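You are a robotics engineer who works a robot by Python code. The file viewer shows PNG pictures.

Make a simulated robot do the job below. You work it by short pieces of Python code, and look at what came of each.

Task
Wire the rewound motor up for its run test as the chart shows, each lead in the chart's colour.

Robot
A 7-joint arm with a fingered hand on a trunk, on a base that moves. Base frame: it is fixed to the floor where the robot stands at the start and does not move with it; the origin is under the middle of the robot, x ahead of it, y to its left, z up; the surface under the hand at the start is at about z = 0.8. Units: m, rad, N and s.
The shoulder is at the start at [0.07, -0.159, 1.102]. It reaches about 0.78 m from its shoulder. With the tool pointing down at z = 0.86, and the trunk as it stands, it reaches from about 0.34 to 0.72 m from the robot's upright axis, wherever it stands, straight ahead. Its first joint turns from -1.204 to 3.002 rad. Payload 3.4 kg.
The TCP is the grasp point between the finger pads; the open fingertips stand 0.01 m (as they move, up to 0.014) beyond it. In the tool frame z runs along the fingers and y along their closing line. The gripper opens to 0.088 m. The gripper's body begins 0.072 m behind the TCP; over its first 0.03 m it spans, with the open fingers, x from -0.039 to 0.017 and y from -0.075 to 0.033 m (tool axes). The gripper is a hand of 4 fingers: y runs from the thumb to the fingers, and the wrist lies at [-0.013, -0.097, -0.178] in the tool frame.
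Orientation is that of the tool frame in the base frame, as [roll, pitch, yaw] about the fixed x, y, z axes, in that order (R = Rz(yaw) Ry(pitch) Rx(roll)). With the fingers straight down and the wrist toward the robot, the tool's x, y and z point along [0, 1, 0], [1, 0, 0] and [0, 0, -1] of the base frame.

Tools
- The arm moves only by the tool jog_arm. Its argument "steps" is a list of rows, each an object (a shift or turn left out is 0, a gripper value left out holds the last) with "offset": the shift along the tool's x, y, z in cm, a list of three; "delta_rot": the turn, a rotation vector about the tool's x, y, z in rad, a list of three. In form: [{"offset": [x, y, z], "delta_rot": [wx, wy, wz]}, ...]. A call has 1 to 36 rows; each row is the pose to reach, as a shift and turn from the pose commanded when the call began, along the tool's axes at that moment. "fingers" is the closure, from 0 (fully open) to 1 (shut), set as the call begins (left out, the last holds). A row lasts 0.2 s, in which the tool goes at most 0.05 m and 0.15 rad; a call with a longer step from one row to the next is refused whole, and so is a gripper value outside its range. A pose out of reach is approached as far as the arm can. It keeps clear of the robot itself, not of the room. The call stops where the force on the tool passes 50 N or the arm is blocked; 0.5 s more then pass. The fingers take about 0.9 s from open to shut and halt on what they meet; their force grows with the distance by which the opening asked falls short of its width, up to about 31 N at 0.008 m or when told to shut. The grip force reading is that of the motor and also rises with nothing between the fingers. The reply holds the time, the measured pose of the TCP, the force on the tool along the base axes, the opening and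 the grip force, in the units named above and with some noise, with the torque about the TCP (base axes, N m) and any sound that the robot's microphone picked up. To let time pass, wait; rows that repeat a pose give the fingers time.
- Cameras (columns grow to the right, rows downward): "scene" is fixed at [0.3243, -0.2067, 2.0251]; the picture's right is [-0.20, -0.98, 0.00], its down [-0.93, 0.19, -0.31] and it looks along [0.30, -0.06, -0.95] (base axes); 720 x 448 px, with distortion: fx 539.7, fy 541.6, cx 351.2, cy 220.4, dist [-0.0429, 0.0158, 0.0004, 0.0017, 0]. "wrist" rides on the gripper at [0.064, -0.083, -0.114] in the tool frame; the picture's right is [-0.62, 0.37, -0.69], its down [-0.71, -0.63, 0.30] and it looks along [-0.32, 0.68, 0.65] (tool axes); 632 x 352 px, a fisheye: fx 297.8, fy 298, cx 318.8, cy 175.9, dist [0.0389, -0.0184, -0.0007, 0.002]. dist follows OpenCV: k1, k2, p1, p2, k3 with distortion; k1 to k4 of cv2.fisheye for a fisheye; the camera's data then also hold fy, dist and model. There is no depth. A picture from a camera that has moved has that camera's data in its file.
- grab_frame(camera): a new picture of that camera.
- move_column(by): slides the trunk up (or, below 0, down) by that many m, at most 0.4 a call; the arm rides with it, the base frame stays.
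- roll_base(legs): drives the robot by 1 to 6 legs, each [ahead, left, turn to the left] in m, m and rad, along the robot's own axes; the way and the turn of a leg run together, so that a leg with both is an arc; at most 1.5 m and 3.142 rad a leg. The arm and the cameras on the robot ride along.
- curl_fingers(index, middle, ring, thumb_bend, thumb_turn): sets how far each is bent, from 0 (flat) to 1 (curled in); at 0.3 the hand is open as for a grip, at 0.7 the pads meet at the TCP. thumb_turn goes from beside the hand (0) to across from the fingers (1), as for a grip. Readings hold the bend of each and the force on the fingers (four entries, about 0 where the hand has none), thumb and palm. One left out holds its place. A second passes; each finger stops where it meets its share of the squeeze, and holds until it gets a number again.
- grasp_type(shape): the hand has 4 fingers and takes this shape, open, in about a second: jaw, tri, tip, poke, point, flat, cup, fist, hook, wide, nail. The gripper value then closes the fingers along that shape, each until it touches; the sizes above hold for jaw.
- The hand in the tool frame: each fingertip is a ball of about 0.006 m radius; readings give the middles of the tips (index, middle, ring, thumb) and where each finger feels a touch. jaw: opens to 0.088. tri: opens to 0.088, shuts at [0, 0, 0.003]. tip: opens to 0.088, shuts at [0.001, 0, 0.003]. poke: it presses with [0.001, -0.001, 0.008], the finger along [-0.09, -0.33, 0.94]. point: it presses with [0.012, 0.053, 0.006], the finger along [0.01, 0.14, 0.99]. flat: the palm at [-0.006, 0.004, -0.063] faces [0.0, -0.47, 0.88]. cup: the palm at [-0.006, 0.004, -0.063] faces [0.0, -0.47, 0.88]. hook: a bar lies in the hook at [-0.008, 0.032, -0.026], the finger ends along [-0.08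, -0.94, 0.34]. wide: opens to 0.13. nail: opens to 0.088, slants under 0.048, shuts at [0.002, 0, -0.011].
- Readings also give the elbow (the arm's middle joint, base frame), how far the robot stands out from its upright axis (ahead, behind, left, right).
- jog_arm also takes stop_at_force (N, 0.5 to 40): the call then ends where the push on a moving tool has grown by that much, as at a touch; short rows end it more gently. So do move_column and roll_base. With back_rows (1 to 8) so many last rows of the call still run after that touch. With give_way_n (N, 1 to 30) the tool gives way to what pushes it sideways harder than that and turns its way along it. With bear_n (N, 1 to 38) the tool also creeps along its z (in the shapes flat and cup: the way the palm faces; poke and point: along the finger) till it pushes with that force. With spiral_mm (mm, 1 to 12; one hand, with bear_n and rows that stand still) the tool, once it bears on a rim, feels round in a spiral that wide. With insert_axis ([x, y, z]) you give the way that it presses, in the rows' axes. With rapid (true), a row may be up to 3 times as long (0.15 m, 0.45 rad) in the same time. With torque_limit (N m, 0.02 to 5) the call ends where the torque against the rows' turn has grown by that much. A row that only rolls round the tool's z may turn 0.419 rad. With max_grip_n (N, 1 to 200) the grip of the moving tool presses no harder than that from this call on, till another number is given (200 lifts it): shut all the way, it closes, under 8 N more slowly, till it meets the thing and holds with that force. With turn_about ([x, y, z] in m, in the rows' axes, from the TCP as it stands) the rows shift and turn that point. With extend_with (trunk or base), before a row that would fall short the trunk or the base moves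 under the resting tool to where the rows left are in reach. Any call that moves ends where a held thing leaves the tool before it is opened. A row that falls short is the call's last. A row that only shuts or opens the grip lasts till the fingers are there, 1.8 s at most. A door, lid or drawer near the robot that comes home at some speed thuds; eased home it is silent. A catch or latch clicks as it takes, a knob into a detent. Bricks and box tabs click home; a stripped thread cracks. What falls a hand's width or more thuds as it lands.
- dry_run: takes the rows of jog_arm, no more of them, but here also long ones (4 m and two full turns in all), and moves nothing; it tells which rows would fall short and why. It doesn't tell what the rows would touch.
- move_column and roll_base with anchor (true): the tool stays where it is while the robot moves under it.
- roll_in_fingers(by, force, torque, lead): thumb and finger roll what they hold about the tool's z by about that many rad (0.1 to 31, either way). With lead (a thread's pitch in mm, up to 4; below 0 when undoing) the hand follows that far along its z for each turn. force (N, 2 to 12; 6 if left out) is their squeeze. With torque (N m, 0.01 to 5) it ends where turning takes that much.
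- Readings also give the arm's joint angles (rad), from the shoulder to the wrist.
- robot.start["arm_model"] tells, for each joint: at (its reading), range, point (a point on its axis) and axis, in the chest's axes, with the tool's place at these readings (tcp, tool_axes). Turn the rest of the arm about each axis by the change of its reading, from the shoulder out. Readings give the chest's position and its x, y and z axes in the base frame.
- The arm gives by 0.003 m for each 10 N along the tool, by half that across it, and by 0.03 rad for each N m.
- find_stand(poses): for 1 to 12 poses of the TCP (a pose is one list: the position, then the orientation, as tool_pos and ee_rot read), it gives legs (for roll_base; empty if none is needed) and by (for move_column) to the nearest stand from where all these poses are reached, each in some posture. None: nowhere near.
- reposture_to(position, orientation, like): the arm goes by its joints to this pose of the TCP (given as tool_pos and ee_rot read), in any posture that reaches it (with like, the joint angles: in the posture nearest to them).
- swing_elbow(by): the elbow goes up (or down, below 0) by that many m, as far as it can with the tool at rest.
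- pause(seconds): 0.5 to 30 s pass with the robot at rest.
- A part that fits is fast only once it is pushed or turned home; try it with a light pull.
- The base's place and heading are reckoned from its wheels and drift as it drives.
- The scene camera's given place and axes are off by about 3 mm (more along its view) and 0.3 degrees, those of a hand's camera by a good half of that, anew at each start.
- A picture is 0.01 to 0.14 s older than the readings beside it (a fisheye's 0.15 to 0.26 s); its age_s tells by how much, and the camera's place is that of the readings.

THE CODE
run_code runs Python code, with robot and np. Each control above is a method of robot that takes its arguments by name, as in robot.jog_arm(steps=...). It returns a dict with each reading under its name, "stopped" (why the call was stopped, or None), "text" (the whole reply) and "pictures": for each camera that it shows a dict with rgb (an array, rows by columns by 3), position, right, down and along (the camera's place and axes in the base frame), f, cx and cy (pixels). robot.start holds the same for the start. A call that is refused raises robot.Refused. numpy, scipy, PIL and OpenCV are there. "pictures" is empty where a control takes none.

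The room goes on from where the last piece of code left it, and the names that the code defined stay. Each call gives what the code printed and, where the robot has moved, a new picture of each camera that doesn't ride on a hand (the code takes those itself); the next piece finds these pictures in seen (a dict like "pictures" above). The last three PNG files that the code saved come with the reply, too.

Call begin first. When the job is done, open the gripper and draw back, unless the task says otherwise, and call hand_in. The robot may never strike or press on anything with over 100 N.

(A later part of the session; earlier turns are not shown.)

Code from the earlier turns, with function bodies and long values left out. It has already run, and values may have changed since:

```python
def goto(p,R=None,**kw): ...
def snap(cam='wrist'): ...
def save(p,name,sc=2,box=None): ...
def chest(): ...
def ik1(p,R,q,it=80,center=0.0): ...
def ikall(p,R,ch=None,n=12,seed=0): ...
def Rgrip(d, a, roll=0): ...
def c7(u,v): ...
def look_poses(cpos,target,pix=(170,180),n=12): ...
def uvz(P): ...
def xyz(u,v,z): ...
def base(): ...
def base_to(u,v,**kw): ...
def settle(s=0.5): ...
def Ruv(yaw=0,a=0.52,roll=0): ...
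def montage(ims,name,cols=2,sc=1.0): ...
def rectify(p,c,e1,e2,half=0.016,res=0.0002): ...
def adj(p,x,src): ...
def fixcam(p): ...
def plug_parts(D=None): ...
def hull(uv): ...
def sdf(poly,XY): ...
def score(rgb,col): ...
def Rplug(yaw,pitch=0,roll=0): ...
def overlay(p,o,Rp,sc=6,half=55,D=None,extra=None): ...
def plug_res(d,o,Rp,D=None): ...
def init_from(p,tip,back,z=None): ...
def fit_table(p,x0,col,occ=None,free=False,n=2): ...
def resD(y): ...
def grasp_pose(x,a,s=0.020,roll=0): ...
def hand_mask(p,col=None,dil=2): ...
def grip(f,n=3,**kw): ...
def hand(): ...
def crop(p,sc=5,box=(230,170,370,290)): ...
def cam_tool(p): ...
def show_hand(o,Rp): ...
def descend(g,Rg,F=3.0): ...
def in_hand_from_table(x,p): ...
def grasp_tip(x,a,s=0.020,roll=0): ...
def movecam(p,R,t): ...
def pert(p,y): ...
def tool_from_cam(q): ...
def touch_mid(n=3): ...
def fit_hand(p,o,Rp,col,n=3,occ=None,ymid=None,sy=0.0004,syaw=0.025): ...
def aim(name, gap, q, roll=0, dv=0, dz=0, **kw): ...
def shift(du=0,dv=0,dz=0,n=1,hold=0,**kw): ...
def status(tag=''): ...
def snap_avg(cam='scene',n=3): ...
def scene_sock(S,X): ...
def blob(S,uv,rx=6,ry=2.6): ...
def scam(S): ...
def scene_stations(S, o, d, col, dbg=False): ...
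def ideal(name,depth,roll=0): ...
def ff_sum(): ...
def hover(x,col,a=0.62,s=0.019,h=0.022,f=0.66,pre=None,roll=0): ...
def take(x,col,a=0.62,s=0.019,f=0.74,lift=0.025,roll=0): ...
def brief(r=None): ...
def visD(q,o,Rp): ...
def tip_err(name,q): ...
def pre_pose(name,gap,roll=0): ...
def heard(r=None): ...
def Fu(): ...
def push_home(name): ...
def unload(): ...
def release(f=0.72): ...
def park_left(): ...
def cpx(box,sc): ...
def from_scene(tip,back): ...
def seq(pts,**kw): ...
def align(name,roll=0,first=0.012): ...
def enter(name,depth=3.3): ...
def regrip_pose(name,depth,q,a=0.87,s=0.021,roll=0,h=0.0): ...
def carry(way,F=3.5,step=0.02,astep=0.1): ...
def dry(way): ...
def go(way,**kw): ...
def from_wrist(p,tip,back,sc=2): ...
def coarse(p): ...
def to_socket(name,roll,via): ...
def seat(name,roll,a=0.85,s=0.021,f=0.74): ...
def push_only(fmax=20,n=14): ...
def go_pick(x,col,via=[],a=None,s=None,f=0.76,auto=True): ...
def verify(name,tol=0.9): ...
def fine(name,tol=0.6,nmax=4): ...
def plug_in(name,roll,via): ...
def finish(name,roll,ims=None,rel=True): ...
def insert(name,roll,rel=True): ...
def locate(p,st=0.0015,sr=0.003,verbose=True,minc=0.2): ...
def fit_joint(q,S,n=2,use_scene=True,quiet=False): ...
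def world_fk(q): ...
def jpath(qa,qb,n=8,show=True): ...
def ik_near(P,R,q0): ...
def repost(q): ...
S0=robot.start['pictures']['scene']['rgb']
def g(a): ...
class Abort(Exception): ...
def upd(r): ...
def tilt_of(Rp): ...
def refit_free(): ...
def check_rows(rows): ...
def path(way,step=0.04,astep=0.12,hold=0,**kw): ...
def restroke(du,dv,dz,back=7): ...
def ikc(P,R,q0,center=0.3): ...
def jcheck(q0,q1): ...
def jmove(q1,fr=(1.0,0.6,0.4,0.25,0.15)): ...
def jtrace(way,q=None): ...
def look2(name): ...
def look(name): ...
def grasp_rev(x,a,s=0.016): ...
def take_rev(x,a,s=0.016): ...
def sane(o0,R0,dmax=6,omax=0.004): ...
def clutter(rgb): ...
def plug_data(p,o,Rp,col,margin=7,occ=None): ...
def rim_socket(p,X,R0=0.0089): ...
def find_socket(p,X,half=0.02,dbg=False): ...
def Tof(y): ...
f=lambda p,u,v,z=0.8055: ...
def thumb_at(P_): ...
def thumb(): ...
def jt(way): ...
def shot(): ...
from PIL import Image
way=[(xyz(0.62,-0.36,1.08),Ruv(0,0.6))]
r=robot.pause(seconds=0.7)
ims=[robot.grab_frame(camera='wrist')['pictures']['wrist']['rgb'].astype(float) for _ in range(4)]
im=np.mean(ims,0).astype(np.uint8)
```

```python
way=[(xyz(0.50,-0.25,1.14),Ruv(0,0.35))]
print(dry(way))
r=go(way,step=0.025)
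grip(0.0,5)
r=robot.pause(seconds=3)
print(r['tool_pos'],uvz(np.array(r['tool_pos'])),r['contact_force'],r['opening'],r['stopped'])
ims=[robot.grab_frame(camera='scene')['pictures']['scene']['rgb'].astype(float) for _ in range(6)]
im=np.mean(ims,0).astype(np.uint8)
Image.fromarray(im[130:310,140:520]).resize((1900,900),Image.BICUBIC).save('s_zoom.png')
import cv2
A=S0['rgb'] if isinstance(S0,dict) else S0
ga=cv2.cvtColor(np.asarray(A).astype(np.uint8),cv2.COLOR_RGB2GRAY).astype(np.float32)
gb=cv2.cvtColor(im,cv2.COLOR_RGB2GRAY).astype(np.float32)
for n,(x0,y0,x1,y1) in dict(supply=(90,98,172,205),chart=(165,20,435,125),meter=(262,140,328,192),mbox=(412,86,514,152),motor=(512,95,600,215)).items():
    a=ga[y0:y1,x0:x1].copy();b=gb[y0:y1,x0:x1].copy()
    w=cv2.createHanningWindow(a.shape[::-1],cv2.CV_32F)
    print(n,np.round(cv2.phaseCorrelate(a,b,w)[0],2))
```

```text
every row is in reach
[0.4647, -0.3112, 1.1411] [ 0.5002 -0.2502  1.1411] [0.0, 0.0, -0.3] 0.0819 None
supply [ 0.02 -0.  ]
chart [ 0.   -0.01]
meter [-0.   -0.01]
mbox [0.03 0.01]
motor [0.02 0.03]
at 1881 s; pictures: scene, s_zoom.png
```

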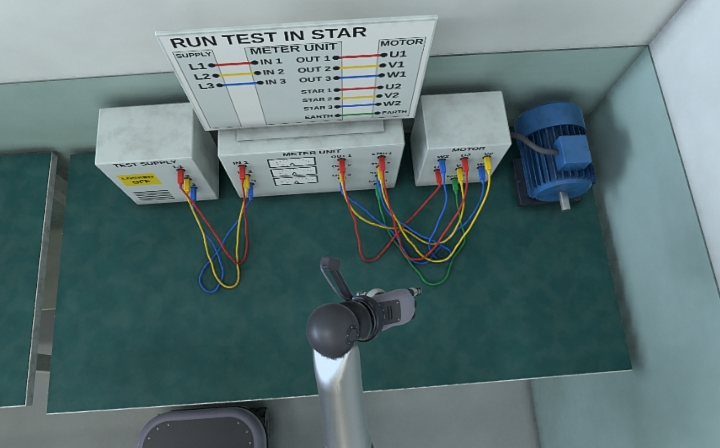

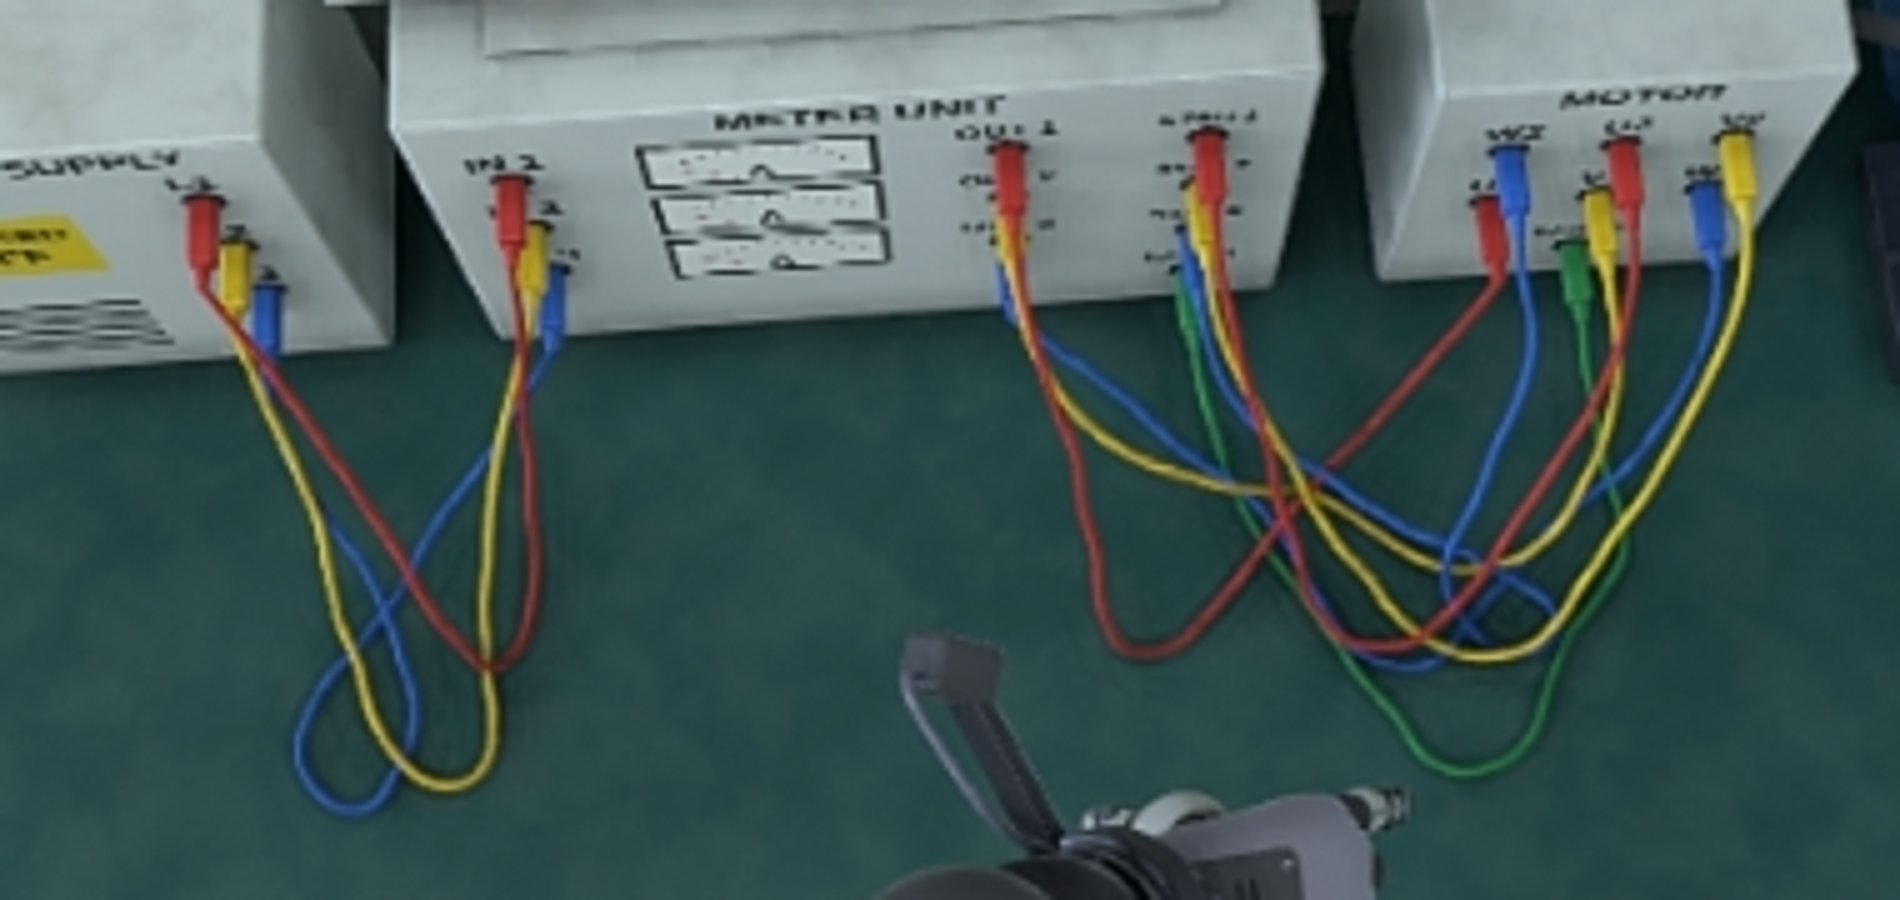

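Request:
hand_in()

```text
Handed in.
```

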